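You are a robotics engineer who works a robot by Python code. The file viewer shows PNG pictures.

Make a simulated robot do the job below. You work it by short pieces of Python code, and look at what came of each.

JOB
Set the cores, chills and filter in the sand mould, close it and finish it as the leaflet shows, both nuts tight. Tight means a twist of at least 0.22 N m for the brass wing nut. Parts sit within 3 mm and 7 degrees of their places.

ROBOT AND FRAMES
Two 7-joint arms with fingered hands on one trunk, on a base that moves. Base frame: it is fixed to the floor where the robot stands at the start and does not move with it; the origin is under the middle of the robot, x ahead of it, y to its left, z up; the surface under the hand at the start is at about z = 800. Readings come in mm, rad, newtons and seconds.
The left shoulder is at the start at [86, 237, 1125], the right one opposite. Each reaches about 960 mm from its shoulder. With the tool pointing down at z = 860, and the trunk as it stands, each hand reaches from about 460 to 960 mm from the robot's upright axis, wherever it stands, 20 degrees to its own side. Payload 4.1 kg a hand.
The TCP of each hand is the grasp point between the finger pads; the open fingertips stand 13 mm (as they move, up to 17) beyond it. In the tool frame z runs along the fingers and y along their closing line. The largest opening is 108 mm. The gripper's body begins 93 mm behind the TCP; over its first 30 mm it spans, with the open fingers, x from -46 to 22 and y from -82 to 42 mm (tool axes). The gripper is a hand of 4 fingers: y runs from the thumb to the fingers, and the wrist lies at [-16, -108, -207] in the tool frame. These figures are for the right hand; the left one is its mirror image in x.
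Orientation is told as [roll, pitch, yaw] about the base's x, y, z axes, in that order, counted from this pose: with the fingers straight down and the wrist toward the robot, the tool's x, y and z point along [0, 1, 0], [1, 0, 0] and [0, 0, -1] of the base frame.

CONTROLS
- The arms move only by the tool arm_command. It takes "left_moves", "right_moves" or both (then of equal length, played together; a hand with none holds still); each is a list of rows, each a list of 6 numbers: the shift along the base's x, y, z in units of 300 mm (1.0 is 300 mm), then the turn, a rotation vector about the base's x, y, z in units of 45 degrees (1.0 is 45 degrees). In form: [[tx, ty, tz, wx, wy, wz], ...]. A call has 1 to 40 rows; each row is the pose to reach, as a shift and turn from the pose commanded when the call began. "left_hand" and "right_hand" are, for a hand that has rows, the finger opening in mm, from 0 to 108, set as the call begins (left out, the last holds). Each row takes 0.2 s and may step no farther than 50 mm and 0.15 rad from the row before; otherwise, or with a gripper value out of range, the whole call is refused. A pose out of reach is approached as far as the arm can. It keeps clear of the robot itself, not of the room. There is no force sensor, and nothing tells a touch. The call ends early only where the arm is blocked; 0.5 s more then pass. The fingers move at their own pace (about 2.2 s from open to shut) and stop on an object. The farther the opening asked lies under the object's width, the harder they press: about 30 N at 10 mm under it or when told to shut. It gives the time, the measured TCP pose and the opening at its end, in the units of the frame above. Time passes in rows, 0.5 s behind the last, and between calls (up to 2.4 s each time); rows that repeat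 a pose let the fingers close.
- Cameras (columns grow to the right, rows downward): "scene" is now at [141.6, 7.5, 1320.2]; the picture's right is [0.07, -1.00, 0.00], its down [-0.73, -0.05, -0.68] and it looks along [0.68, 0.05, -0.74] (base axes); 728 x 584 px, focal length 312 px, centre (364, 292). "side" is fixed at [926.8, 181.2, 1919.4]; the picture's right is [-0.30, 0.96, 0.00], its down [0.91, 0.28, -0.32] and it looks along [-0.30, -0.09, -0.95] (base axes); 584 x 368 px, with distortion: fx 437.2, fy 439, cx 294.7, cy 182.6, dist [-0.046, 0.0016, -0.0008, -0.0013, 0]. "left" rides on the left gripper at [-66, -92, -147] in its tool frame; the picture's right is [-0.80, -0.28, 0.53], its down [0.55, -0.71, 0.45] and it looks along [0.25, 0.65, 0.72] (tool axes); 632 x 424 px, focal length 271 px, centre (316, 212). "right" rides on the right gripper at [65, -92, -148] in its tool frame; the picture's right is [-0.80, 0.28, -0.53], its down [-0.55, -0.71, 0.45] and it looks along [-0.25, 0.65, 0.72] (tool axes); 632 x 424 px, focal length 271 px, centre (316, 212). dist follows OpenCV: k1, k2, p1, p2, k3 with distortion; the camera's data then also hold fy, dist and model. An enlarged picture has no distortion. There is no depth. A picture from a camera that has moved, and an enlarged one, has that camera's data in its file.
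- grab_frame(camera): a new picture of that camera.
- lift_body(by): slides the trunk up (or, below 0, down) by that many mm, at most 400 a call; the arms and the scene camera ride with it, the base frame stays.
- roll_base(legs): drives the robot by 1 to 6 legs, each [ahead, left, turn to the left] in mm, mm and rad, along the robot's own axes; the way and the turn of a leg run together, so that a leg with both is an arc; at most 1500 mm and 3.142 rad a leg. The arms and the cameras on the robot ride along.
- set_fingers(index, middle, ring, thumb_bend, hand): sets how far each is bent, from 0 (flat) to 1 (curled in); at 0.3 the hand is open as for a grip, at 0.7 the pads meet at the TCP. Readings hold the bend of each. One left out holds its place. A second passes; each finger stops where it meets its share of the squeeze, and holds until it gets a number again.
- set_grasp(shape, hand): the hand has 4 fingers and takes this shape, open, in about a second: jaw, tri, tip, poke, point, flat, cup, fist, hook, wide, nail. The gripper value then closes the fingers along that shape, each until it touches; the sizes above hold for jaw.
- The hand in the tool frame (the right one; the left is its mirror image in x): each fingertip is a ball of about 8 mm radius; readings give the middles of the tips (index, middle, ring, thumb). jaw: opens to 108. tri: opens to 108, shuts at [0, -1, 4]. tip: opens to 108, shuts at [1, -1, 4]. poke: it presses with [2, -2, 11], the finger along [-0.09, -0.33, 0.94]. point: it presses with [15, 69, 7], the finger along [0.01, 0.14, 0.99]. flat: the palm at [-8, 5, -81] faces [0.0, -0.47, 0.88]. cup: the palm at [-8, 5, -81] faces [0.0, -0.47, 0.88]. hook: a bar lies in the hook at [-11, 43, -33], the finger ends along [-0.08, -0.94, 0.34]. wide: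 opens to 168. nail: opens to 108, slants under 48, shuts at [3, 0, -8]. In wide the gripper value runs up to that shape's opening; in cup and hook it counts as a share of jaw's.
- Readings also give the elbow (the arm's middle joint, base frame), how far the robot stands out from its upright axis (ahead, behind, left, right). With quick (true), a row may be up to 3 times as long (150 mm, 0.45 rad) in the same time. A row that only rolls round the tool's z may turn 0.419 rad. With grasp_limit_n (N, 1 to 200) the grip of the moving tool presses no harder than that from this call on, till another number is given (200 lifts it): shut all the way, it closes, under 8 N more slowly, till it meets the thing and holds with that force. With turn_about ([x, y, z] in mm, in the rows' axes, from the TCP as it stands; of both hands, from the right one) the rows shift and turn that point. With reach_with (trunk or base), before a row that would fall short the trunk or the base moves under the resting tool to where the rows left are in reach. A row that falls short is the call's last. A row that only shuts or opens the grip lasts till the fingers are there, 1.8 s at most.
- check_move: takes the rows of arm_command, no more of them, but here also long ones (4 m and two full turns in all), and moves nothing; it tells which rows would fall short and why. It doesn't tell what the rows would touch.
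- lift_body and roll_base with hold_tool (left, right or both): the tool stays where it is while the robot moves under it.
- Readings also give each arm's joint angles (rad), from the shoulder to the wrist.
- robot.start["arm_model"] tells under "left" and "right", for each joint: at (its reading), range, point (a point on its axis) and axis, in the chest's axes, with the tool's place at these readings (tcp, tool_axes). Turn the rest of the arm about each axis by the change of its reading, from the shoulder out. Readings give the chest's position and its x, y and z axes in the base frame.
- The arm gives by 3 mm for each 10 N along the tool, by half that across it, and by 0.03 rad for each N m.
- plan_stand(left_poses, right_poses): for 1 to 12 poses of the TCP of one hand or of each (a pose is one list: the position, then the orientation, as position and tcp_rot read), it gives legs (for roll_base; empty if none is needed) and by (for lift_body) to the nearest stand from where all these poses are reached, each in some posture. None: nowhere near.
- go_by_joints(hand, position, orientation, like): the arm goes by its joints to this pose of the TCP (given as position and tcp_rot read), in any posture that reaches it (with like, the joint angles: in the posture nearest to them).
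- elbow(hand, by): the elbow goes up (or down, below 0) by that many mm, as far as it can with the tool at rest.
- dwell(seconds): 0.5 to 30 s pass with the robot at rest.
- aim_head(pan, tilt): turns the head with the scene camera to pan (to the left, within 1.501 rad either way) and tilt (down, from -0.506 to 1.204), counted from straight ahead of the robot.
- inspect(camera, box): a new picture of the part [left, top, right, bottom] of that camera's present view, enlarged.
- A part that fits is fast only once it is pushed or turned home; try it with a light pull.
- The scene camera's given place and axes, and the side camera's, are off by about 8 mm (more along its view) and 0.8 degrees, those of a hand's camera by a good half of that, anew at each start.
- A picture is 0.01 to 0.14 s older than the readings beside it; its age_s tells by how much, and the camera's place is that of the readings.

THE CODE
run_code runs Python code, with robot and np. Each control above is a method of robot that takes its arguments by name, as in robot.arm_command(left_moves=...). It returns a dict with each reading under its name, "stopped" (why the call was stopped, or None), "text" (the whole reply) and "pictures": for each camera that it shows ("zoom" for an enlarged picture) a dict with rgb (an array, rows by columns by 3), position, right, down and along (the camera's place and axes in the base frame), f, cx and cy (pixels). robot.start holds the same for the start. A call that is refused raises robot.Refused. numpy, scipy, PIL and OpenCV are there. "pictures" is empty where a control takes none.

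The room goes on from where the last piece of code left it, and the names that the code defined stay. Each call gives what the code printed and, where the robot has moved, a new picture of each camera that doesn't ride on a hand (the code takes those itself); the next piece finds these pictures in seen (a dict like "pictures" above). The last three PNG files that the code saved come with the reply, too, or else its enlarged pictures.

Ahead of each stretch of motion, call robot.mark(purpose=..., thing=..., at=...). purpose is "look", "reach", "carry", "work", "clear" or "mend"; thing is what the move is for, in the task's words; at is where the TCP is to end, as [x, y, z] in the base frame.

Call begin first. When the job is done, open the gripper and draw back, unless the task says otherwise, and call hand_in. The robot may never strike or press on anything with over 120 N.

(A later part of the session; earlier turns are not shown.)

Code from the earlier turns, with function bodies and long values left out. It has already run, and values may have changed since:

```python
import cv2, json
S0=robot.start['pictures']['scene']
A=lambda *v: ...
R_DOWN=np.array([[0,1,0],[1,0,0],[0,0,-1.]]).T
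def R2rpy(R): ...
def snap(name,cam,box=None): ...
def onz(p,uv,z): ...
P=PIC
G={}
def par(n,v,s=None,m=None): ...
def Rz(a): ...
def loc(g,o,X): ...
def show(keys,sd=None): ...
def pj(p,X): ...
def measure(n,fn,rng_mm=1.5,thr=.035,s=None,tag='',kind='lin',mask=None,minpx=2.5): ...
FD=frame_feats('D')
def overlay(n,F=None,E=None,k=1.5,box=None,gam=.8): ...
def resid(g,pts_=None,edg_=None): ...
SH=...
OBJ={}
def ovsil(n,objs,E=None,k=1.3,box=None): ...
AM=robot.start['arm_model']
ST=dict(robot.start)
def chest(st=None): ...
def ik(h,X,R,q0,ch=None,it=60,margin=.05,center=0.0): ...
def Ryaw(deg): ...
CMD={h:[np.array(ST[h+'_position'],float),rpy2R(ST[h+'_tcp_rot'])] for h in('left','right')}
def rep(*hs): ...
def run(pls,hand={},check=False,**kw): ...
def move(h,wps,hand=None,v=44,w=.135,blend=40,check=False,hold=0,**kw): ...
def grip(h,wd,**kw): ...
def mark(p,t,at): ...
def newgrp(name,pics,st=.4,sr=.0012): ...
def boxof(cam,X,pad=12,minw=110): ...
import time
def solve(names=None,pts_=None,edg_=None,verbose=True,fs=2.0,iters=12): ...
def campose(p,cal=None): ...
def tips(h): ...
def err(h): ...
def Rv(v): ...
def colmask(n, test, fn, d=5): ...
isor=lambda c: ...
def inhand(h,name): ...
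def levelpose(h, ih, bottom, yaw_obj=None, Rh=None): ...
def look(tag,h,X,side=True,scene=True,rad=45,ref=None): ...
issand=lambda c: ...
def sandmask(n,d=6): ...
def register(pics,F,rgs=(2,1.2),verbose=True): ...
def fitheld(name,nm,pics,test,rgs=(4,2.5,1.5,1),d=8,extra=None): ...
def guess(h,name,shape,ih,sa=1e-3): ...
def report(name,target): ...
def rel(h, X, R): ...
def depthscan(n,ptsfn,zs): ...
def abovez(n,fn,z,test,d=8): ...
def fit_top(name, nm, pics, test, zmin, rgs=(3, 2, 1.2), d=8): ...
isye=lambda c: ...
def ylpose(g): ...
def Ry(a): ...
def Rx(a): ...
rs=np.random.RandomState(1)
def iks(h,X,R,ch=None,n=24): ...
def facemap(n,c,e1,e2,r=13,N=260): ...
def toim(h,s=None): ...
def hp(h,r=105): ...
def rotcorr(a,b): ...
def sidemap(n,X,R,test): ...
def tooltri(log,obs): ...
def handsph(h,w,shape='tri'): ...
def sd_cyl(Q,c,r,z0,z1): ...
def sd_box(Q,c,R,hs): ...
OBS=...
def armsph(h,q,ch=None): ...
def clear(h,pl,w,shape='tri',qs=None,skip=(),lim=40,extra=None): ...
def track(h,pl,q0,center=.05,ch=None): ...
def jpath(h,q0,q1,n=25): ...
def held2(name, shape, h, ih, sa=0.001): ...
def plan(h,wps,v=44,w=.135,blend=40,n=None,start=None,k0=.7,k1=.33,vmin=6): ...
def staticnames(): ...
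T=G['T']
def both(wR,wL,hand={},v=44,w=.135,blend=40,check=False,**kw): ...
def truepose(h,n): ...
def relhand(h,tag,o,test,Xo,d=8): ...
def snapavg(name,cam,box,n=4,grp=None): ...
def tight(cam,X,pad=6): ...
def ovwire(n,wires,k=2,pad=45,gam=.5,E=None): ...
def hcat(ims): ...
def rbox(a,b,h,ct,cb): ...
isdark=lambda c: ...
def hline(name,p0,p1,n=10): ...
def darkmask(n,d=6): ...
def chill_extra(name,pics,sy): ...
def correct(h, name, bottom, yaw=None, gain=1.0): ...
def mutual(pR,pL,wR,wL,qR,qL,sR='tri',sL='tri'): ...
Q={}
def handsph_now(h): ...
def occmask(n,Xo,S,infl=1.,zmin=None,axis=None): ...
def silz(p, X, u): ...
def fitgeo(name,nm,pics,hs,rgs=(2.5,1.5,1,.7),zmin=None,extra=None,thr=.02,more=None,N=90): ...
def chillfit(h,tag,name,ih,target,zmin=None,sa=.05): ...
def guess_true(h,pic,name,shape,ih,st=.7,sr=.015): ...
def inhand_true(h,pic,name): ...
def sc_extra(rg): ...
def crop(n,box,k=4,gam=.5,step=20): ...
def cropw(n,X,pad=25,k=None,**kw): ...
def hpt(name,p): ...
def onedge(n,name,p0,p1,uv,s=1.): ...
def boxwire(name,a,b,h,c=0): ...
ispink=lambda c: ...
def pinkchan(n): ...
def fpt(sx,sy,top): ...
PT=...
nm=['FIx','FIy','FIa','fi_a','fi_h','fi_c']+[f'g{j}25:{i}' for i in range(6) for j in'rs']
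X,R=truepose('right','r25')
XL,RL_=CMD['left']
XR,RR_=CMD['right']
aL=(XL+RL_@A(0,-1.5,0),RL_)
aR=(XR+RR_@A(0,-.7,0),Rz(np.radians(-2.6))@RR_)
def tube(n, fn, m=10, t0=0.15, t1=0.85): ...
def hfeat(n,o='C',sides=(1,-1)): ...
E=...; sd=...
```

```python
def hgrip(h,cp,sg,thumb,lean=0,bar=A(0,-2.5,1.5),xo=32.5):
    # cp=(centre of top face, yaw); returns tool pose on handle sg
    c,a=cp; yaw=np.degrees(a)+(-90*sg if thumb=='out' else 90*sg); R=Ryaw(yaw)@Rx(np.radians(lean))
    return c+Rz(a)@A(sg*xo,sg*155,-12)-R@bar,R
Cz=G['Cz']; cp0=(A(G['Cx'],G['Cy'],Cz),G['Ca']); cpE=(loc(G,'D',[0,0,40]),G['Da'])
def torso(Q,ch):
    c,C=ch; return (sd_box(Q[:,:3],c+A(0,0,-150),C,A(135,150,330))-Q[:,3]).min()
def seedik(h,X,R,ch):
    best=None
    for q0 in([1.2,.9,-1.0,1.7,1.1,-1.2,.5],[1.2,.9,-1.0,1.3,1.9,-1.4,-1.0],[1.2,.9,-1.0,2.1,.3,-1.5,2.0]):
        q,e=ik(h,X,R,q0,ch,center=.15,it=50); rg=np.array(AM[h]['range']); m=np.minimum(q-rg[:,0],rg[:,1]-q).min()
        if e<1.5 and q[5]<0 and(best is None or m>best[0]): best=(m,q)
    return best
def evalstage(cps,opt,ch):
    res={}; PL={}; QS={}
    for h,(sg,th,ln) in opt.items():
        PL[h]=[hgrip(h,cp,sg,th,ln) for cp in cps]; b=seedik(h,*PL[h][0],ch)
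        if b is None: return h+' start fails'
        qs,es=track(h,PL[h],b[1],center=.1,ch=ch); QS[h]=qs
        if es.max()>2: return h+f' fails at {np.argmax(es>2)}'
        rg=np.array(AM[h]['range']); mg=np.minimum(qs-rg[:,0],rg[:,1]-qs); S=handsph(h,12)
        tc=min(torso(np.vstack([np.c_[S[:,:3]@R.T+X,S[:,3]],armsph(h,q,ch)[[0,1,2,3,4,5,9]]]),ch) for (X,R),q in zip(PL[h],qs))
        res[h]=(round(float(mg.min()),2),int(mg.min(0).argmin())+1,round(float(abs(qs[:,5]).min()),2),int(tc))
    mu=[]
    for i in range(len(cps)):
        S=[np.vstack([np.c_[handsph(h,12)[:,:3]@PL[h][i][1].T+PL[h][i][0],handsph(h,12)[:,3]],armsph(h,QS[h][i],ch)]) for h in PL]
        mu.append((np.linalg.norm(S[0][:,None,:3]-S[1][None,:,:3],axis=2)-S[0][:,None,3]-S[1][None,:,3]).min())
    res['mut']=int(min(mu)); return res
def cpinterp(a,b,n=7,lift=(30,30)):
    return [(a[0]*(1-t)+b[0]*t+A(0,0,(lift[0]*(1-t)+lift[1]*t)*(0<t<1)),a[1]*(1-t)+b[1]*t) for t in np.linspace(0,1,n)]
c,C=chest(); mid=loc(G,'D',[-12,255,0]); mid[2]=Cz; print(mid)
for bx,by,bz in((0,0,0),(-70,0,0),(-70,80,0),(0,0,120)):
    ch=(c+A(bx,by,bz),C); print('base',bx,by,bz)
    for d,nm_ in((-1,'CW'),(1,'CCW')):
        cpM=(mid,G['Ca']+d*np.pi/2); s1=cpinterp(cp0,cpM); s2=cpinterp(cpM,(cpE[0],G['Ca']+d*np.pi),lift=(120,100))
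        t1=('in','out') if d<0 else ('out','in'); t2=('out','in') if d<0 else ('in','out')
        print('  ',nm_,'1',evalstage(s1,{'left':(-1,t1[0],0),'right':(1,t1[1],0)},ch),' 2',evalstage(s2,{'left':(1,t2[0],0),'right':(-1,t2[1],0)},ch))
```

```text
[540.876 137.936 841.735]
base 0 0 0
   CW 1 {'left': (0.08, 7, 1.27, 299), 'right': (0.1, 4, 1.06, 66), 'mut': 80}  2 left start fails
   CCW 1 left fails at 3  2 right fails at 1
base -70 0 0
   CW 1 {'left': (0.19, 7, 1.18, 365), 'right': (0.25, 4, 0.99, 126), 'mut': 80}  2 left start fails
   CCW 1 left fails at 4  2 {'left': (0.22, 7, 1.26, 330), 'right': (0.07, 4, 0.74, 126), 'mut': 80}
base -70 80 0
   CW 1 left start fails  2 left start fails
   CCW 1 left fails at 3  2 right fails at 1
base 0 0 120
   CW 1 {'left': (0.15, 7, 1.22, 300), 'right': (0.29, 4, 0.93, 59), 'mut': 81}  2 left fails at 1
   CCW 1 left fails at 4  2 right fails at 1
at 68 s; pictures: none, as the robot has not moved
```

```python
import itertools
AMn={}
for h in('left','right'):
    m=AM[h]; ax=np.array(m['axis'],float); ax/=np.linalg.norm(ax,axis=1)[:,None]; K=np.array([[[0,-a[2],a[1]],[a[2],0,-a[0]],[-a[1],a[0],0]] for a in ax])
    AMn[h]=(ax,np.array(m['point'],float),K,K@K,np.array(m['at']),np.array(m['tcp']),np.array(m['tool_axes']).T)
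def fk(h,q,full=False):
    ax,pt,K,K2,at,tcp,ta=AMn[h]; d=np.asarray(q)-at; Ri=np.eye(3)+np.sin(d)[:,None,None]*K+(1-np.cos(d))[:,None,None]*K2
    R=np.eye(3); t=np.zeros(3); pp=np.empty((7,3)); aa=np.empty((7,3))
    for i in range(7):
        pp[i]=R@pt[i]+t; aa[i]=R@ax[i]; R=R@Ri[i]; t=pp[i]-R@pt[i]
    return (R@tcp+t,R@ta,pp,aa) if full else (R@tcp+t,R@ta)
def ik(h,X,R,q0,ch=None,it=60,margin=.05,center=0.0):
    c,C=ch or chest(); Xc_=C.T@(np.array(X)-c); Rc=C.T@R; q=np.array(q0,float); rg=np.array(AM[h]['range']); mid_=rg.mean(1); hw=(rg[:,1]-rg[:,0])/2
    for k in range(it):
        x,r,pp,ax=fk(h,q,True); e=np.r_[(Xc_-x)/300,cv2.Rodrigues(Rc@r.T)[0].ravel()]; v=x-pp
        J=np.vstack([(ax[:,[1,2,0]]*v[:,[2,0,1]]-ax[:,[2,0,1]]*v[:,[1,2,0]]).T/300,ax.T]); u_=(q-mid_)/hw
        WJ=J.T/(1+u_**8*20)[:,None]; Jp=WJ@np.linalg.inv(J@WJ+1e-4*np.eye(6)); z=-center*u_**5
        dq=Jp@(e-J@z)+z; dq*=min(1,.3/(abs(dq).max()+1e-9)); q=np.clip(q+dq,rg[:,0]+margin,rg[:,1]-margin)
        if np.linalg.norm(e)<5e-4 and (center==0 or abs(dq).max()<4e-3): break
    x,r=fk(h,q); return q,np.linalg.norm(Xc_-x)+300*np.linalg.norm(cv2.Rodrigues(Rc@r.T)[0])
def onearm(h,cps,sg,th,ln,ch):
    PL=[hgrip(h,cp,sg,th,ln) for cp in cps]; b=seedik(h,*PL[0],ch)
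    if b is None: return None
    qs,es=track(h,PL,b[1],center=.1,ch=ch)
    if es.max()>2: return None
    rg=np.array(AM[h]['range']); mg=np.minimum(qs-rg[:,0],rg[:,1]-qs); mg[:,3]=np.minimum(mg[:,3],qs[:,3]-.35); S=handsph(h,12)
    W=[np.vstack([np.c_[S[:,:3]@R.T+X,S[:,3]],armsph(h,q,ch)]) for (X,R),q in zip(PL,qs)]
    return dict(m=min(mg.min(),abs(qs[:,5]).min()-.2),j=int(mg.min(0).argmin())+1,tc=min(torso(w[:-4],ch) for w in W),W=W,qs=qs)
def beststage(cps,sgL,ch):
    opts=[('out',0),('out',-20),('in',0),('in',20)]
    L={o:onearm('left',cps,sgL,*o,ch) for o in opts}; Rr={o:onearm('right',cps,-sgL,*o,ch) for o in opts}; out=[]
    for a,b in itertools.product(opts,opts):
        if L[a] and Rr[b]:
            mu=min((np.linalg.norm(u_[:,None,:3]-v_[None,:,:3],axis=2)-u_[:,None,3]-v_[None,:,3]).min() for u_,v_ in zip(L[a]['W'],Rr[b]['W']))
            if mu>30 and min(L[a]['tc'],Rr[b]['tc'])>30: out.append((round(float(min(L[a]['m'],Rr[b]['m'])),2),a,b,(round(float(L[a]['m']),2),L[a]['j']),(round(float(Rr[b]['m']),2),Rr[b]['j']),int(mu)))
    return sorted(out)[::-1][:1]
t0=time.time()
for bx,by,bz in((0,0,0),(-90,0,0),(-90,-60,0)):
    ch=(c+A(bx,by,bz),C); print('base',bx,by,bz)
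    for d,nm_ in((-1,'CW'),(1,'CCW')):
        cpM=(mid,G['Ca']+d*np.pi/2); s1=cpinterp(cp0,cpM,5); s2=cpinterp(cpM,(cpE[0],G['Ca']+d*np.pi),5,lift=(120,100))
        print('  ',nm_,'1',beststage(s1,-1,ch),' 2',beststage(s2,1,ch))
print(time.time()-t0)
```

```text
base 0 0 0
   CW 1 [(0.1, ('in', 20), ('out', 0), (0.3, 7), (0.1, 4), 133)]  2 []
   CCW 1 []  2 []
base -90 0 0
   CW 1 [(0.3, ('in', 20), ('out', 0), (0.4, 7), (0.3, 4), 93)]  2 []
   CCW 1 []  2 [(0.12, ('in', 20), ('out', 0), (0.25, 7), (0.12, 4), 84)]
base -90 -60 0
   CW 1 [(0.44, ('in', 20), ('out', 0), (0.53, 6), (0.44, 4), 73)]  2 []
   CCW 1 []  2 [(0.23, ('in', 20), ('out', 0), (0.25, 7), (0.23, 4), 66)]
4.2993645668029785
at 68 s; pictures: none, as the robot has not moved
```

```python
def mtable(h,cps,sg,ch,opts=(('out',0),('out',-25),('in',0),('in',25))):
    for o in opts:
        row=[]
        for cp in cps:
            b=seedik(h,*hgrip(h,cp,sg,*o),ch); rg=np.array(AM[h]['range'])
            row.append('   --  ' if b is None else f"{b[0]:.2f}j{np.minimum(b[1]-rg[:,0],rg[:,1]-b[1]).argmin()+1} ")
        print('     ',h,o,' '.join(row))
for bx,by,bz in((0,0,0),(-90,-60,0),(-60,-160,0)):
    ch=(c+A(bx,by,bz),C); print('base',bx,by,bz)
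    for d,nm_ in((-1,'CW'),(1,'CCW')):
        cpM=(mid,G['Ca']+d*np.pi/2); s1=cpinterp(cp0,cpM,5); s2=cpinterp(cpM,(cpE[0],G['Ca']+d*np.pi),5,lift=(120,100))
        print('  ',nm_,'2' if d<0 else '1')
        s,sg=(s2,1) if d<0 else (s1,-1)
        mtable('left',s,sg,ch); mtable('right',s,-sg,ch)
```

```text
base 0 0 0
   CW 2
      left ('out', 0)    --      --      --   0.17j4  0.58j4 
      left ('out', -25)    --      --      --   0.22j4  0.53j4 
      left ('in', 0) 0.25j4  0.36j4  0.32j6  0.19j6  0.14j7 
      left ('in', 25)    --      --   0.16j4  0.38j4  0.18j7 
      right ('out', 0)    --      --   0.19j6  0.37j6  0.61j6 
      right ('out', -25)    --      --      --   0.14j6  0.44j6 
      right ('in', 0) 0.67j2  0.62j6  0.54j6  0.45j6  0.26j7 
      right ('in', 25) 0.47j2  0.62j6  0.60j6  0.58j6  0.51j4 
   CCW 1
      left ('out', 0) 0.64j4  0.23j4     --      --      --  
      left ('out', -25) 0.56j6  0.33j4  0.22j4     --      --  
      left ('in', 0) 0.08j7  0.10j7  0.22j4  0.21j4  0.25j4 
      left ('in', 25) 0.35j7     --      --      --      --  
      right ('out', 0) 0.65j4  0.68j6  0.37j6     --      --  
      right ('out', -25) 0.66j4  0.57j6     --      --      --  
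      right ('in', 0) 0.17j7  0.27j7  0.48j6  0.59j6  0.67j2 
      right ('in', 25)    --   0.43j7  0.63j6  0.65j6  0.47j2 
base -90 -60 0
   CW 2
      left ('out', 0)    --      --   0.14j4  0.47j4  0.95j4 
      left ('out', -25) 0.06j4     --   0.11j4  0.34j4  0.93j4 
      left ('in', 0) 0.50j6  0.31j6  0.22j6  0.06j7  0.25j7 
      left ('in', 25) 0.17j4  0.25j4  0.41j4  0.13j7  0.27j7 
      right ('out', 0)    --      --      --   0.16j6  0.55j6 
      right ('out', -25)    --      --      --      --   0.41j6 
      right ('in', 0) 0.27j2  0.66j6  0.57j6  0.48j6  0.42j7 
      right ('in', 25)    --      --   0.55j6  0.55j6  0.59j6 
   CCW 1
      left ('out', 0) 0.64j6  0.61j4  0.21j4     --      --  
      left ('out', -25) 0.41j6  0.70j4  0.36j4     --   0.06j4 
      left ('in', 0) 0.36j7     --   0.26j7  0.40j6  0.50j6 
      left ('in', 25) 0.58j6     --   0.28j4  0.15j4  0.17j4 
      right ('out', 0) 0.68j2  0.39j2     --      --      --  
      right ('out', -25) 0.71j2     --      --      --      --  
      right ('in', 0) 0.18j2  0.34j2  0.40j2  0.37j2  0.27j2 
      right ('in', 25) 0.30j7  0.54j2     --      --      --  
base -60 -160 0
   CW 2
      left ('out', 0)    --      --   0.12j4  0.42j4  0.84j4 
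      left ('out', -25)    --      --   0.18j4  0.36j4  0.81j6 
      left ('in', 0) 0.45j4  0.31j6  0.21j6  0.05j7  0.18j7 
      left ('in', 25) 0.08j4  0.15j4  0.29j4     --   0.24j7 
      right ('out', 0)    --      --      --   0.34j6  0.67j6 
      right ('out', -25)    --      --      --      --   0.58j6 
      right ('in', 0)    --   0.44j2  0.55j6  0.48j6  0.29j7 
      right ('in', 25)    --      --   0.53j6  0.55j6  0.44j7 
   CCW 1
      left ('out', 0) 0.51j6  0.81j4  0.32j4     --      --  
      left ('out', -25) 0.14j6  0.64j6  0.37j4  0.22j4     --  
      left ('in', 0) 0.42j6  0.10j7  0.09j7  0.36j6  0.45j4 
      left ('in', 25) 0.63j6  0.28j7     --   0.14j4  0.08j4 
      right ('out', 0) 0.46j2     --      --      --      --  
      right ('out', -25) 0.55j2     --      --      --      --  
      right ('in', 0)    --      --      --      --      --  
      right ('in', 25) 0.20j2  0.22j2     --      --      --
at 68 s; pictures: none, as the robot has not moved
```

```python
def chof(bx,by,bz,th): return (A(bx,by,0)+Rz(th)@c+A(0,0,bz),Rz(th)@C)
SEEDS=[[1.2,.9,-1.0,1.7,1.1,-1.2,.5],[1.2,.9,-1.0,1.3,1.9,-1.4,-1.0],[1.2,.9,-1.0,2.1,.3,-1.5,2.0]]
def armscore(h,PL,ch,k0):
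    # track from the end pose k0 (0 or -1), seeded on the natural branch
    order=PL if k0==0 else PL[::-1]; b=seedik(h,*order[0],ch)
    if b is None: return -1,None,None
    qs,es=track(h,order,b[1],center=.15,ch=ch)
    if k0: qs=qs[::-1]; es=es[::-1]
    rg=np.array(AM[h]['range']); mg=np.minimum(qs-rg[:,0],rg[:,1]-qs); mg[:,3]=np.minimum(mg[:,3],qs[:,3]-.3); S=handsph(h,12)
    W=[np.vstack([np.c_[S[:,:3]@R.T+X,S[:,3]],armsph(h,q,ch)]) for (X,R),q in zip(PL,qs)]
    tc=min(torso(w[:-4],ch) for w in W); low=min((w[-10:,2]-w[-10:,3]).min() for w in W)
    return min(mg.min(),abs(qs[:,5]).min()-.2,(tc-10)/100,(low-T-100)/100)-es.max()/200,W,qs
def stagescore(cps,sgL,oL,oR,ch,k0):
    a,WL,qL=armscore('left',[hgrip('left',cp,sgL,*oL) for cp in cps],ch,k0); b,WR,qR=armscore('right',[hgrip('right',cp,-sgL,*oR) for cp in cps],ch,k0)
    if WL is None or WR is None: return -1,(a,b)
    mu=min((np.linalg.norm(u_[:,None,:3]-v_[None,:,:3],axis=2)-u_[:,None,3]-v_[None,:,3]).min() for u_,v_ in zip(WL,WR))
    return min(a,b,mu/120),(round(float(a),2),round(float(b),2),int(mu))
def total(x,d,parts=False):
    bx,by,bz,th,am,l1,r1,l2,r2=x; ch=chof(bx,by,bz,np.radians(th))
    cpM=(mid,G['Ca']+d*np.pi/2+np.radians(am)); s1=cpinterp(cp0,cpM,5); s2=cpinterp(cpM,(cpE[0],G['Ca']+d*np.pi),5,lift=(110,100))
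    t1=('in','out') if d<0 else ('out','in'); t2=('out','in') if d<0 else ('in','out')
    a=stagescore(s1,-1,(t1[0],l1),(t1[1],r1),ch,0); b=stagescore(s2,1,(t2[0],l2),(t2[1],r2),ch,-1)
    return (a,b) if parts else min(a[0],b[0])+.1*(a[0]+b[0])
def bounds(d):
    i,o=(-10,28),(-25,10); l=[i,o,o,i] if d<0 else [o,i,i,o]
    return np.array([(-260,20),(-120,260),(-100,260),(-25,25),(-25,25)]+l,float)
def search(d,x0,secs,sig=.2):
    B=bounds(d); best=(total(x0,d),np.array(x0,float)); t0=time.time(); n=0
    while time.time()-t0<secs:
        x=np.clip(best[1]+rs.randn(9)*(B[:,1]-B[:,0])*sig*rs.rand()*(rs.rand(9)<.6),B[:,0],B[:,1]); s=total(x,d); n+=1
        if s>best[0]: best=(s,x)
    print(d,n,round(best[0],2),best[1].round(0),total(best[1],d,True)); return best[1]
xCW=search(-1,[-130,100,100,0,-10,15,0,0,10],25); xCC=search(1,[-130,100,100,0,-10,0,15,15,0],25)
```

```text
-1 148 0.25 [-86.  75. 122.   5. -20.  16.  -1.   5.  19.] ((np.float64(0.21828599877245955), (0.28, 0.3, 26)), (np.float64(0.20792167557436741), (0.21, 0.56, 158)))
1 130 0.25 [-79.  71. 188.  -4.   3.  10.  -7.  -2.   8.] ((np.float64(0.20284968476055923), (0.25, 0.2, 56)), (np.float64(0.22923131534326321), (0.23, 0.29, 60)))
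at 68 s; pictures: none, as the robot has not moved
```

```python
xCW=search(-1,xCW,50,.15)
```

```text
-1 298 0.32 [-95.  69. 119.   6. -18.  10.  -1.  10.  17.] ((np.float64(0.26899162561603157), (0.27, 0.31, 36)), (np.float64(0.27193393208695105), (0.27, 0.54, 145)))
at 68 s; pictures: none, as the robot has not moved
```

```python
xCC=search(1,xCC,50,.15)
```

```text
1 280 0.26 [-81.  88. 184.  -7.   3.   9.  -7.  -4.  10.] ((np.float64(0.21727132449852732), (0.22, 0.22, 54)), (np.float64(0.24008265303316437), (0.24, 0.32, 49)))
at 68 s; pictures: none, as the robot has not moved
```

```python
mid=loc(G,'D',[-12,278,0]); mid[2]=Cz
xS=A(-95,80,110,0,-17,10,0,8,17)
for x in(xS,xS+A(0,0,0,6,0,0,0,0,0),xS+A(-20,0,0,0,0,0,0,0,0),xS+A(-20,20,0,6,0,0,0,0,0),xS+A(-20,0,0,0,0,8,0,0,0),xS+A(-20,-20,-30,0,0,8,0,0,0)): print(x,total(x,-1,True))
def emul(pl,bx,by,bz,th): return [(Rz(-th)@(X-A(bx,by,bz)),Rz(-th)@R) for X,R in pl]
def stages(x):
    bx,by,bz,th,am,l1,r1,l2,r2=x; cpM=(mid,G['Ca']-np.pi/2+np.radians(am))
    s1=cpinterp(cp0,cpM,9); s2=cpinterp(cpM,(cpE[0],G['Ca']-np.pi),9,lift=(110,100))
    return ({'left':[hgrip('left',cp,-1,'in',l1) for cp in s1],'right':[hgrip('right',cp,1,'out',r1) for cp in s1]},
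            {'left':[hgrip('left',cp,1,'out',l2) for cp in s2],'right':[hgrip('right',cp,-1,'in',r2) for cp in s2]})
def checkstage(x):
    a,b=stages(x); E_=lambda pl:emul(pl,*x[:3],np.radians(x[3]))
    pre={'left':[(CMD['left'][0]+A(0,0,100),CMD['left'][1]),(A(600,350,980),Ryaw(30))],'right':[(CMD['right'][0]+A(0,0,160),CMD['right'][1]),(CMD['right'][0]+A(0,0,160),CMD['right'][1])]}
    up=lambda p:(p[0]+A(0,0,80),p[1])
    print('S1',run({h:pre[h]+E_([up(a[h][0])]+a[h]) for h in a},check=True).split('fingertips')[0])
    print('S2 backwards',run({h:pre[h]+E_([up(b[h][-1])]+b[h][::-1]) for h in a},check=True).split('fingertips')[0])
checkstage(xS); checkstage(xS+A(-20,0,0,0,0,8,0,0,0))
```

```text
[-95.  80. 110.   0. -17.  10.   0.   8.  17.] ((np.float64(0.2323660998084639), (0.23, 0.37, 79)), (np.float64(0.14926785327343206), (0.15, 0.27, 149)))
[-95.  80. 110.   6. -17.  10.   0.   8.  17.] ((np.float64(0.2607388285306538), (0.26, 0.3, 47)), (np.float64(0.22939484118339373), (0.23, 0.55, 147)))
[-115.   80.  110.    0.  -17.   10.    0.    8.   17.] ((np.float64(0.2633072883486755), (0.26, 0.41, 54)), (np.float64(-0.24126300642885773), (0.21, -0.24, 103)))
[-115.  100.  110.    6.  -17.   10.    0.    8.   17.] ((np.float64(0.04238685928298575), (0.21, 0.31, 5)), (np.float64(0.30771501905550047), (0.31, 0.5, 148)))
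[-115.   80.  110.    0.  -17.   18.    0.    8.   17.] ((np.float64(0.17512338521807014), (0.28, 0.41, 21)), (np.float64(-0.24126300642885773), (0.21, -0.24, 103)))
[-115.   60.   80.    0.  -17.   18.    0.    8.   17.] ((np.float64(0.25766523075008696), (0.34, 0.41, 30)), (np.float64(-0.25219443279892306), (0.17, -0.25, 99)))
S1 every row is in reach
left 
S2 backwards every row is in reach
left 
S1 every row is in reach
left 
S2 backwards right hand would fall short: row 12 (row 12: the arm is stretched; short by 33.0 mm and 0.035 rad; the last pose is in reach with the trunk moved by -250.0 mm; with reach_with the robot looks for a place from which the rows are in reach)
left
at 68 s; pictures: scene, side
```

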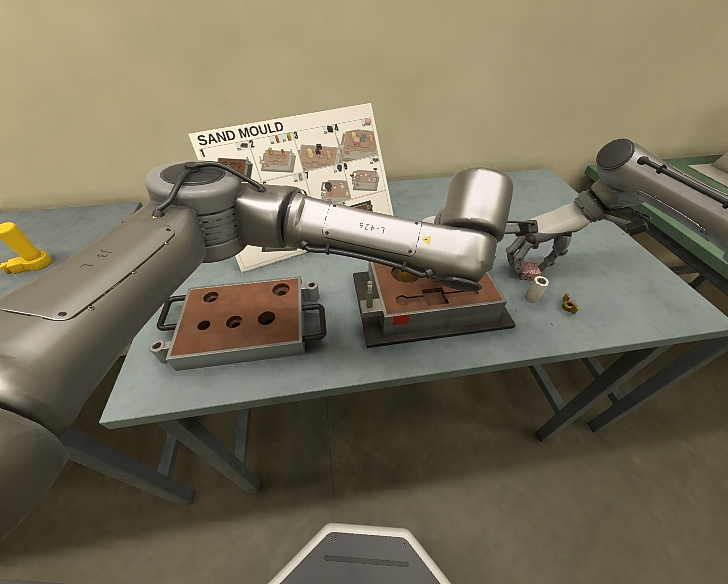

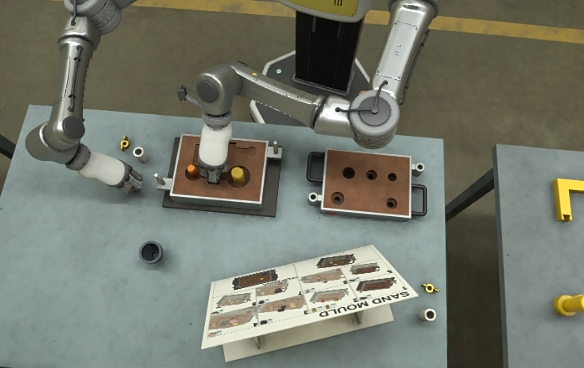

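```python
xS=A(-95,80,110,6,-17,10,0,8,17); a_,b_=stages(xS)
OBS['ch2']=lambda Q:sd_box(Q,loc(G,'D',[1.5,-10,-3]),Rz(G['Da']),A(7,14,16)); OBS.pop('FI')
XLw,RLw=emul(a_['left'][:1],*xS[:3],np.radians(xS[3]))[0]; XLw=A(XLw[0]-15,XLw[1],965); print(XLw,np.degrees(R2rpy(RLw)))
XL,RL_=CMD['left']; XR,RR_=CMD['right']
pL=plan('left',[(XL+A(0,0,110),None),(XLw,RLw)],blend=45)
pf=loc(G,'D',[-52,12,0]); IHf=(A(-.6,-1.8,3.7),R_DOWN.T@Rz(-np.pi/2),19)
Xh,Rh=levelpose('right',IHf,pf+A(0,0,5),G['Da']); print(Xh,np.degrees(R2rpy(Rh)))
pR=plan('right',[(A(XR[0],XR[1],990),None),(A(Xh[0],Xh[1],985),Rh),(Xh,Rh)],blend=[45,35]); pR=[tuple(CMD['right'])]*2+pR
ex=np.array([(a,b-2,13,11) for a in(-14,14) for b in(-14,14)])
for h,pl,w in(('right',pR,34),('left',pL,20)):
    Q[h],es=track(h,pl,ST[h+'_joint angles']); print(h,len(pl),Q[h][-1],es.max(),clear(h,pl[3:-2],w,qs=Q[h][3:-2],extra=ex if h=='right' else None,lim=60))
print(mutual(pR,pL,34,20,Q['right'],Q['left'])); print(run({'right':pR,'left':pL},check=True))
```

```text
[629.967 277.959 965.   ] [ 0.   10.   95.98]
[ 553.112 -106.351  901.39 ] [  0.      0.    102.422]
right 19 [ 1.122  0.964 -0.936  1.978  1.852 -1.205 -0.635] 0.0008464639289949804 {'table': (24.3, 0, 30), 'drag': (14.1, 13, 31), 'pinR': (37.5, 5, 31), 'SR': (37.6, 0, 33), 'NR': (57.7, 0, 32), 'orange': (56.6, 7, 31), 'yellow': (37.4, 12, 31), 'ch2': (24.2, 13, 30)}
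left 19 [ 1.961  1.014 -1.983  1.868  1.773 -1.517  2.74 ] 0.021957810402470114 {}
[174. 178. 182. 198. 196. 210. 204. 181. 167. 162. 162. 168. 172. 184. 206. 223. 236. 245. 249.]
every row is in reach
left fingertips at the last pose, as now bent (base frame): [[637.0, 292.0, 959.0], [619.0, 289.0, 959.0], [601.0, 282.0, 1036.0], [631.0, 259.0, 966.0]]
right fingertips at the last pose, as now bent (base frame): [[539.0, -85.0, 896.0], [557.0, -81.0, 897.0], [581.0, -108.0, 963.0], [561.0, -133.0, 898.0]]
at 68 s; pictures: scene, side
```

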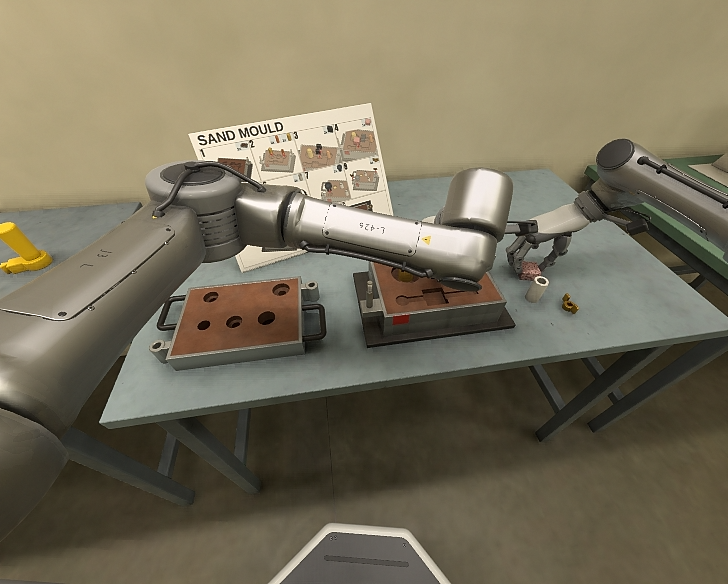

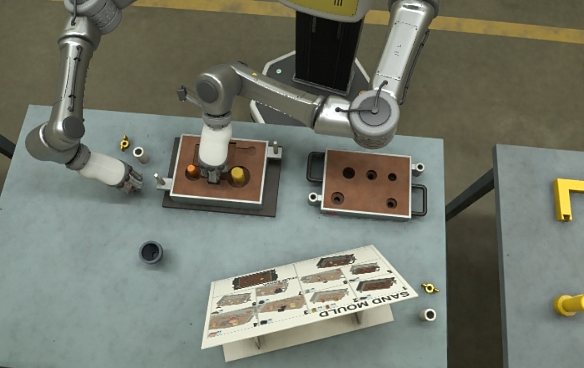

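```python
pL=plan('left',[(XL+A(0,0,110),None),(A(620,290,965),Ryaw(50))],blend=45)
mark('carry','filter',Xh-A(0,0,14))
run({'right':pR,'left':pL}); rep('right','left')
pics=look('28','right',pf+A(0,0,10)); register(pics,FD); nm=guess_true('right','r28','h7','fi',IHf,3,.06); pz=[n+'z' for n in pics]
for n in pz: snapavg(n,P[n[:-1]]['cam'],tight(P[n[:-1]]['cam'],OBJ['h7'](G)),3,grp=P[n[:-1]].get('grp'))
cropw('r28z',OBJ['h7'](G),k=2,gam=.7).save('a.png'); cropw('s28z',OBJ['h7'](G),k=4,gam=.7).save('b.png'); cropw('d28z',OBJ['h7'](G),k=5,gam=.8).save('c.png')
```

```text
t=72.8 right pos [ 553.8 -105.7  902.6] rpy° [  0.11   0.   102.27] err [0.688 0.651 1.21 ] [-0.02  0.11 -0.15] w 33.1 
   q [1.166, 1.002, -0.998, 1.993, 1.887, -1.152, -0.648] tips [[9.5, 24.2, 4.2], [-9.3, 23.4, 5.2], [-27.4, -5.0, -71.6], [-1.6, -27.2, 2.2]] chest [5.7, -0.5, 1121.2]
t=72.8 left pos [619.7 289.3 967.8] rpy° [ 0.11  0.17 49.9 ] err [-0.3 -0.7  2.8] [-0.06  0.2  -0.1 ] w 20.4 
   q [1.456, 1.199, -1.393, 2.185, 1.11, -1.756, 2.145] tips [[-9.8, 16.1, 3.6], [10.1, 16.9, 3.9], [26.5, -7.8, -59.7], [0.4, -18.6, 2.8]] chest [5.7, -0.5, 1121.2]
r28 reg 123 0.47 [ 0.26 -0.97  0.44] [ 0.08  0.02 -0.06]
s28 reg 246 0.4 [-0.09 -0.19 -0.09] [-0.02  0.01 -0.03]
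r28z [120   3 511 424]
s28z [251 189 476 393]
d28z [212 105 374 268]
at 73 s; pictures: scene, side, a.png, b.png, c.png
```

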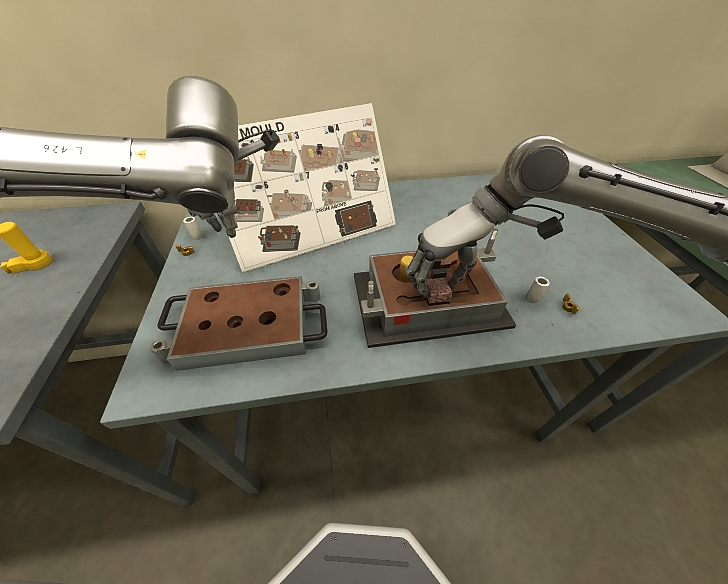

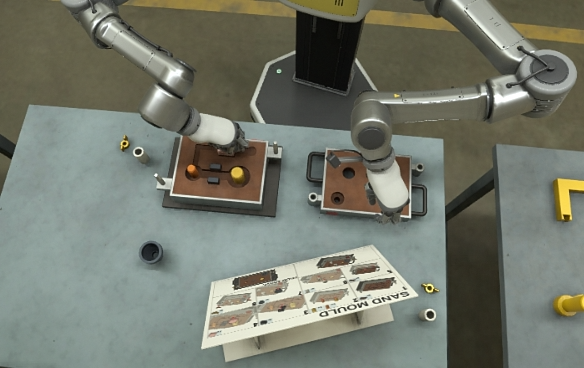

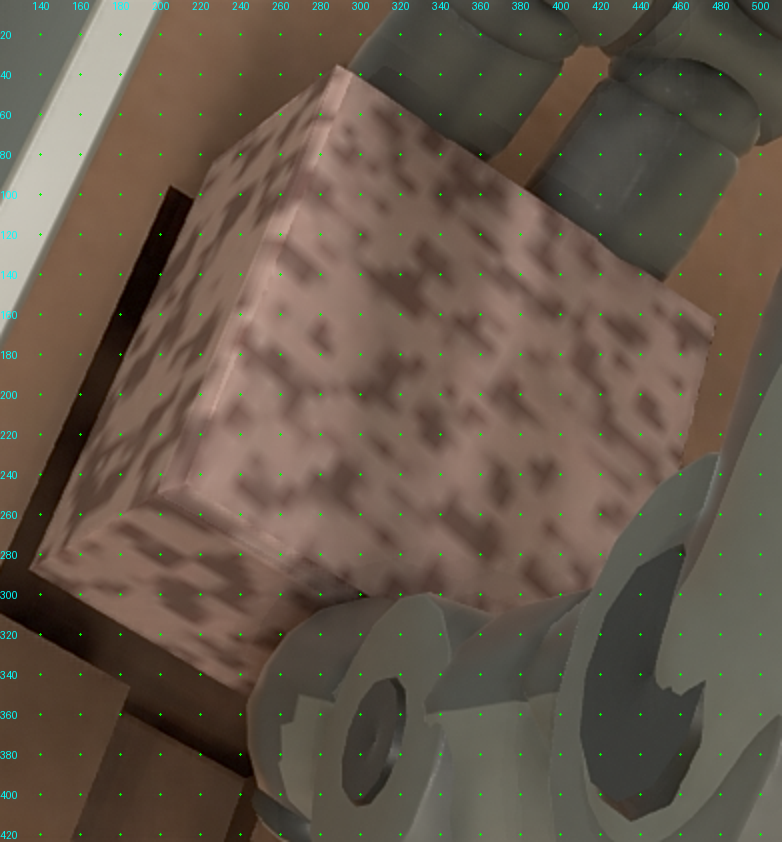

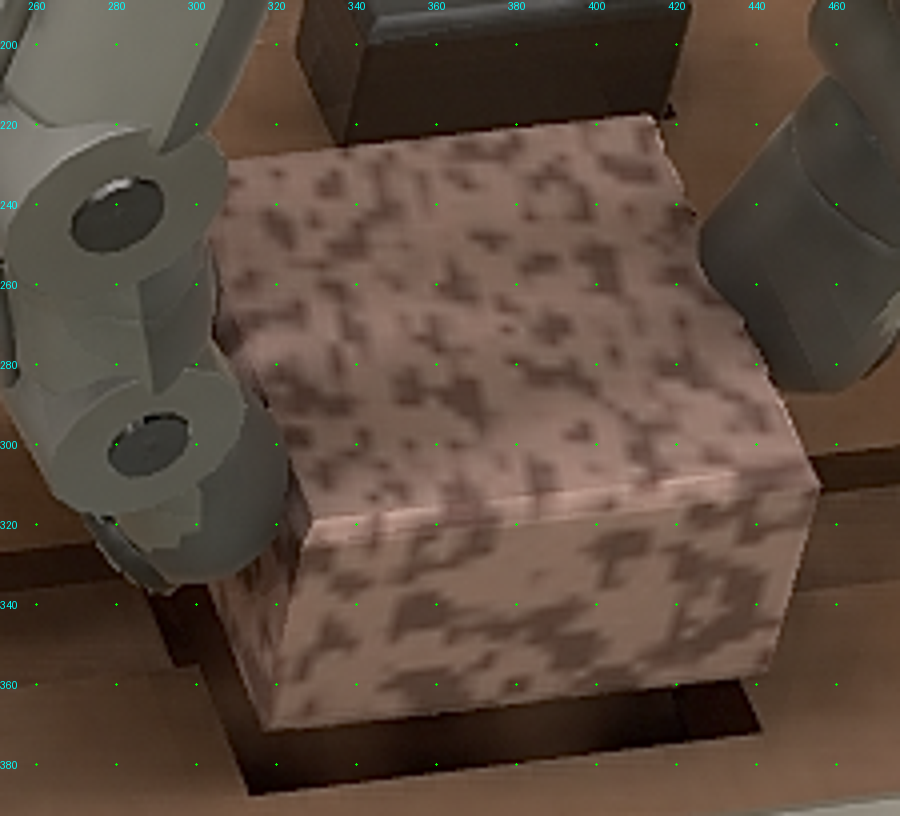

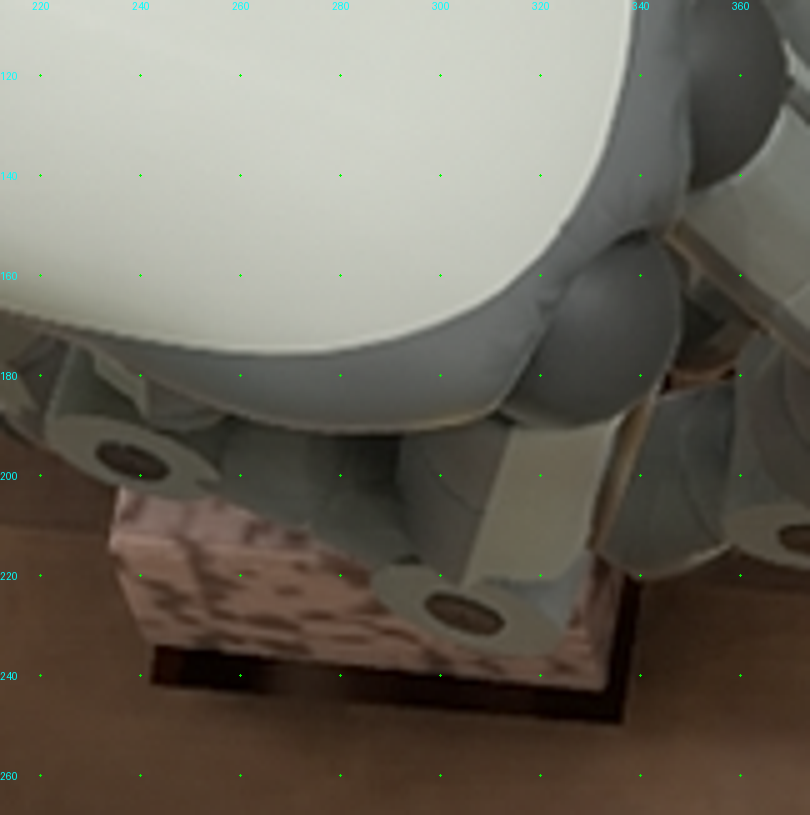

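```python
def fc(name,sx,sy,top): return hpt(name,(sx*20,sy*20,22.4 if top else 1.6))
PT=[('r28z',A(*uv),fc('h7',*k),2) for uv,k in(((289,35.5),(-1,1,1)),((477,162),(1,1,1)),((134.5,287),(-1,-1,0)),((225,86),(-1,1,0)),((198,251),(-1,-1,1)))]
PT+=[('s28z',A(*uv),fc('h7',*k),.8) for uv,k in(((318.5,371.5),(-1,1,0)),((442.5,357.5),(-1,-1,0)),((456,310.5),(-1,-1,1)),((328,325),(-1,1,1)),((415,218.5),(1,-1,1)))]
PT+=[('d28z',A(*uv),fc('h7',*k),.7) for uv,k in(((332.7,243),(1,1,0)),((242,233.5),(1,-1,0)),((233.7,213.5),(1,-1,1)))]
for n,uv,X in(('r28z',(205,95.5),(-72.6,32.6,0)),('s28z',(313,388),(-72.6,32.6,0)),('s28z',(441.5,372),(-72.6,-8.6,0)),('d28z',(336.5,249.5),(-31.4,32.6,0)),('d28z',(242,242),(-31.4,-8.6,0))): print(n,pj(P[n],loc(G,'D',X))-uv)
sd=solve(nm,PT,[],fs=5); print(resid(G,PT,[]).round(1)); report('h7',pf); IHf=inhand_true('right','r28','h7'); print(IHf[0])
def check_held(h,tag,name,shape,ih,target,F,wires):
    pics=look(tag,h,target+A(0,0,10)); register(pics,F); nm=guess_true(h,pics[0],name,shape,ih); report(name,target); pz=[n+'z' for n in pics]
    for n in pz: snapavg(n,P[n[:-1]]['cam'],tight(P[n[:-1]]['cam'],OBJ[name](G)),2,grp=P[n[:-1]].get('grp'))
    hcat([ovwire(n,wires(),gam=.7) for n in pz]).save('a.png'); return nm,pz
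move('right',[correct('right','h7',pf+A(0,0,1.2),G['Da'],.85)],v=5,w=.04); rep('right')
check_held('right','29','h7','fi',IHf,pf,FD,lambda:boxwire('h7',20,20,24,1.6));
```

```text
r28z [-1.013 -0.181]
s28z [0.504 0.673]
s28z [0.176 0.907]
d28z [0.233 0.83 ]
d28z [0.411 0.227]
it 2 n 26 rms 0.86 med 0.52
[-0.9 -0.4  0.5  0.5 -0.   0.1  0.5 -1.4 -0.4 -0.7 -1.5 -0.2  1.2 -0.8  1.5  0.6 -0.5  0.7 -0.5 -0.1  0.5 -0.4 -1.4  0.1 -0.3  2.1]
bottom-target [-0.18  0.03  5.8 ] tilt° [-0.25  0.02] yaw-Da° -0.72
[ 0.078 -3.432  4.51 ]
t=73.5 right pos [ 553.2 -105.9  898. ] rpy° [  0.17   0.   102.79] err [-0.064  0.572  1.2  ] [-0.25  0.18 -0.25] w 32.9 
   q [1.161, 0.995, -1.002, 1.986, 1.885, -1.154, -0.661] tips [[9.5, 24.2, 4.2], [-9.3, 23.4, 5.2], [-27.4, -5.0, -71.6], [-1.6, -27.2, 2.2]] chest [5.8, -0.4, 1121.2]
r29 reg 112 0.6 [0.47 0.07 0.11] [ 0.2  -0.02 -0.14]
s29 reg 231 0.42 [-0.41 -0.19  0.24] [-0.01  0.04  0.  ]
bottom-target [-0.26 -0.63  1.16] tilt° [-0.21  0.1 ] yaw-Da° -0.07
at 73 s; pictures: scene, side, a.png
```

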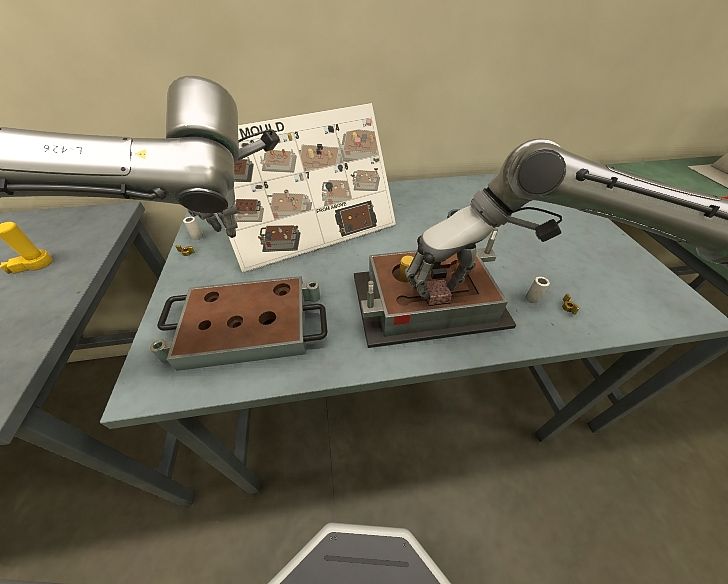

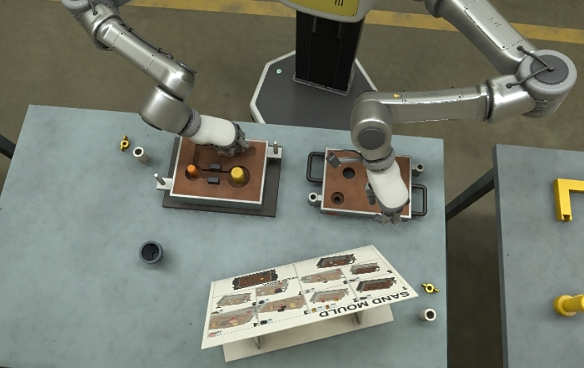

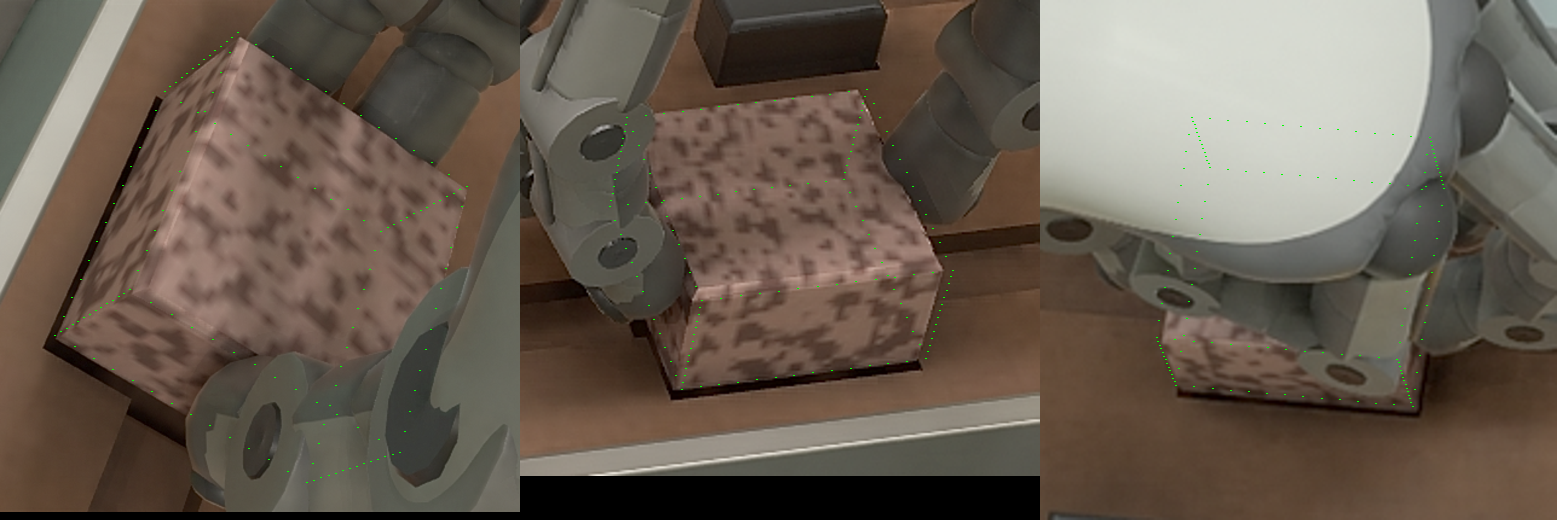

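```python
X0,R0_=CMD['right']; d=A(.2,0,0)
run({'right':[(X0+d+A(0,0,-z),R0_) for z in(1.5,4.5,7.5,9.8,10.8)]}); rep('right')
nm,pz=check_held('right','30','h7','fi',IHf,pf-A(0,0,12),FD,lambda:boxwire('h7',20,20,24,1.6))
import shutil; shutil.copy('a.png','b.png')
```

```text
t=75.0 right pos [ 554.2 -106.2  886.2] rpy° [  0.17   0.   102.79] err [0.736 0.272 0.2  ] [-0.25  0.18 -0.25] w 32.4 
   q [1.145, 0.988, -1.009, 1.984, 1.869, -1.145, -0.667] tips [[8.6, 22.8, 5.0], [-9.5, 23.2, 4.3], [-27.4, -5.0, -71.6], [-1.6, -27.2, 2.2]] chest [5.7, -0.4, 1121.2]
r30 reg 120 0.4 [-0.01 -1.06 -0.28] [ 0.02  0.   -0.2 ]
s30 reg 206 0.33 [-0.22 -0.05  0.12] [-0.01  0.03 -0.02]
bottom-target [ 0.1  -1.18  1.77] tilt° [-0.34 -0.04] yaw-Da° -0.14
at 75 s; pictures: scene, side, a.png, b.png
```

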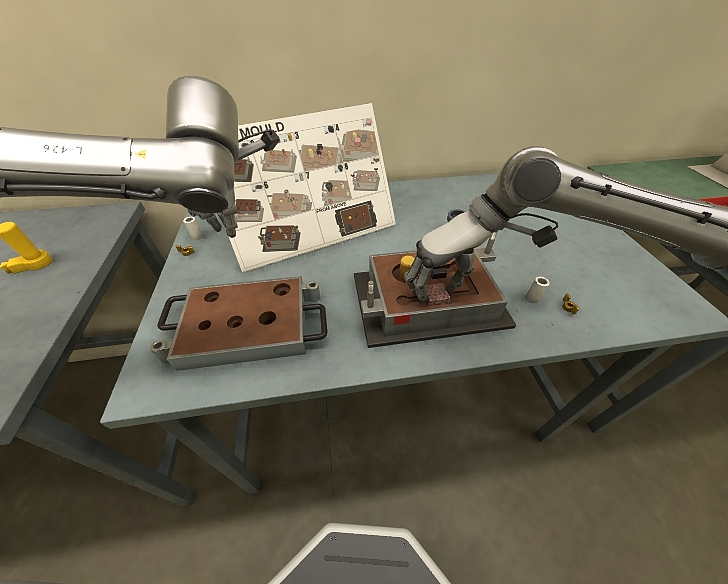

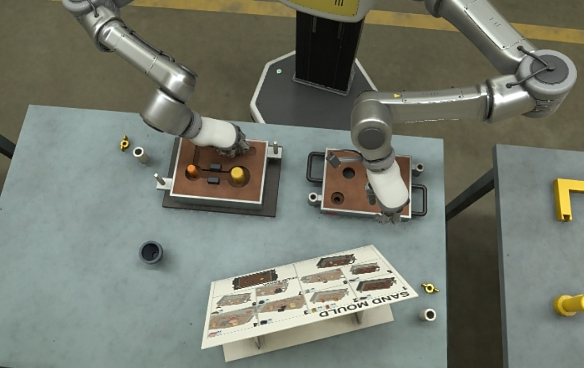

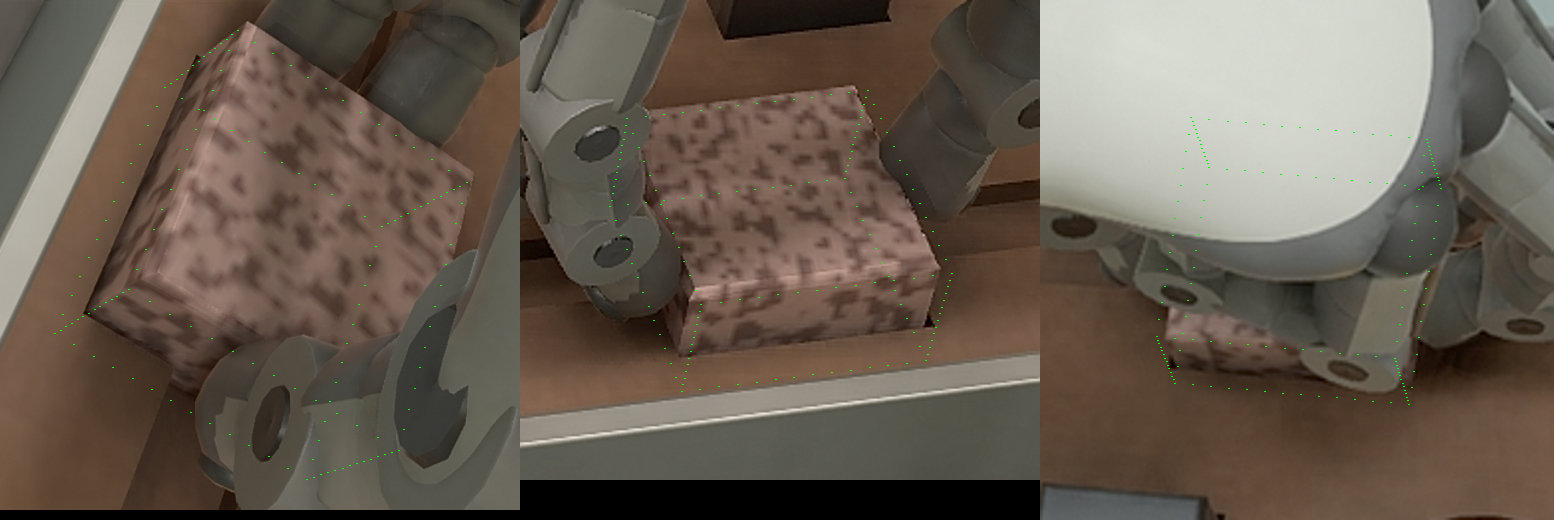

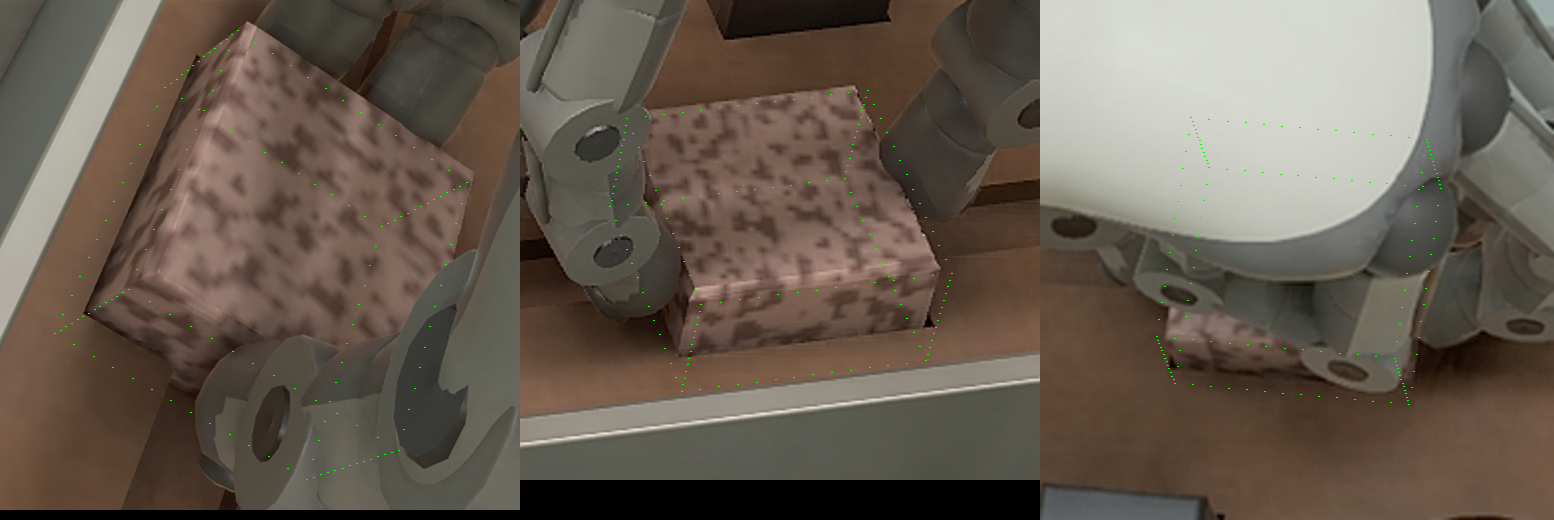

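```python
mark('clear','filter',CMD['right'][0]+A(0,0,90))
grip('right',52)
X0,R0_=CMD['right']
move('right',[(X0+A(0,0,85),None),(A(560,-60,990),Ryaw(96))],blend=30); rep('right')
pics=look('31','right',loc(G,'D',[0,0,5]),rad=85); register(pics,FD)
def placed(shape,x,y,z,a=0): return SH[shape](G)@Rz(G['Da']+a).T+loc(G,'D',[x,y,z])
PL5=[placed('or',20,-65,-26),placed('ye',20,50,-26),placed('ch',38.5,-10,-19),placed('ch',1.5,-10,-19),placed('fi',-52,12,-12)]
for n,f in zip(pics,'abc'): ovsil(n,PL5,k=1.4).save(f+'.png')
```

```text
t=78.6 right pos [558.8 -59.4 989.4] rpy° [ 0.11  0.17 96.14] err [-1.2  0.6 -0.6] [-0.18  0.1   0.14] w 51.8 
   q [1.333, 0.96, -0.965, 1.991, 1.904, -1.173, -0.396] tips [[10.1, 34.2, 3.5], [-9.5, 33.9, 4.5], [-27.1, -6.8, -59.8], [-3.0, -34.1, 3.0]] chest [5.3, 0.4, 1118.5]
r31 reg 213 0.4 [ 0.2  -0.66 -0.86] [ 0.1   0.03 -0.05]
s31 reg 303 0.39 [-0.3  -0.18  0.04] [-0.02  0.03 -0.02]
at 79 s; pictures: scene, side, a.png, b.png, c.png
```

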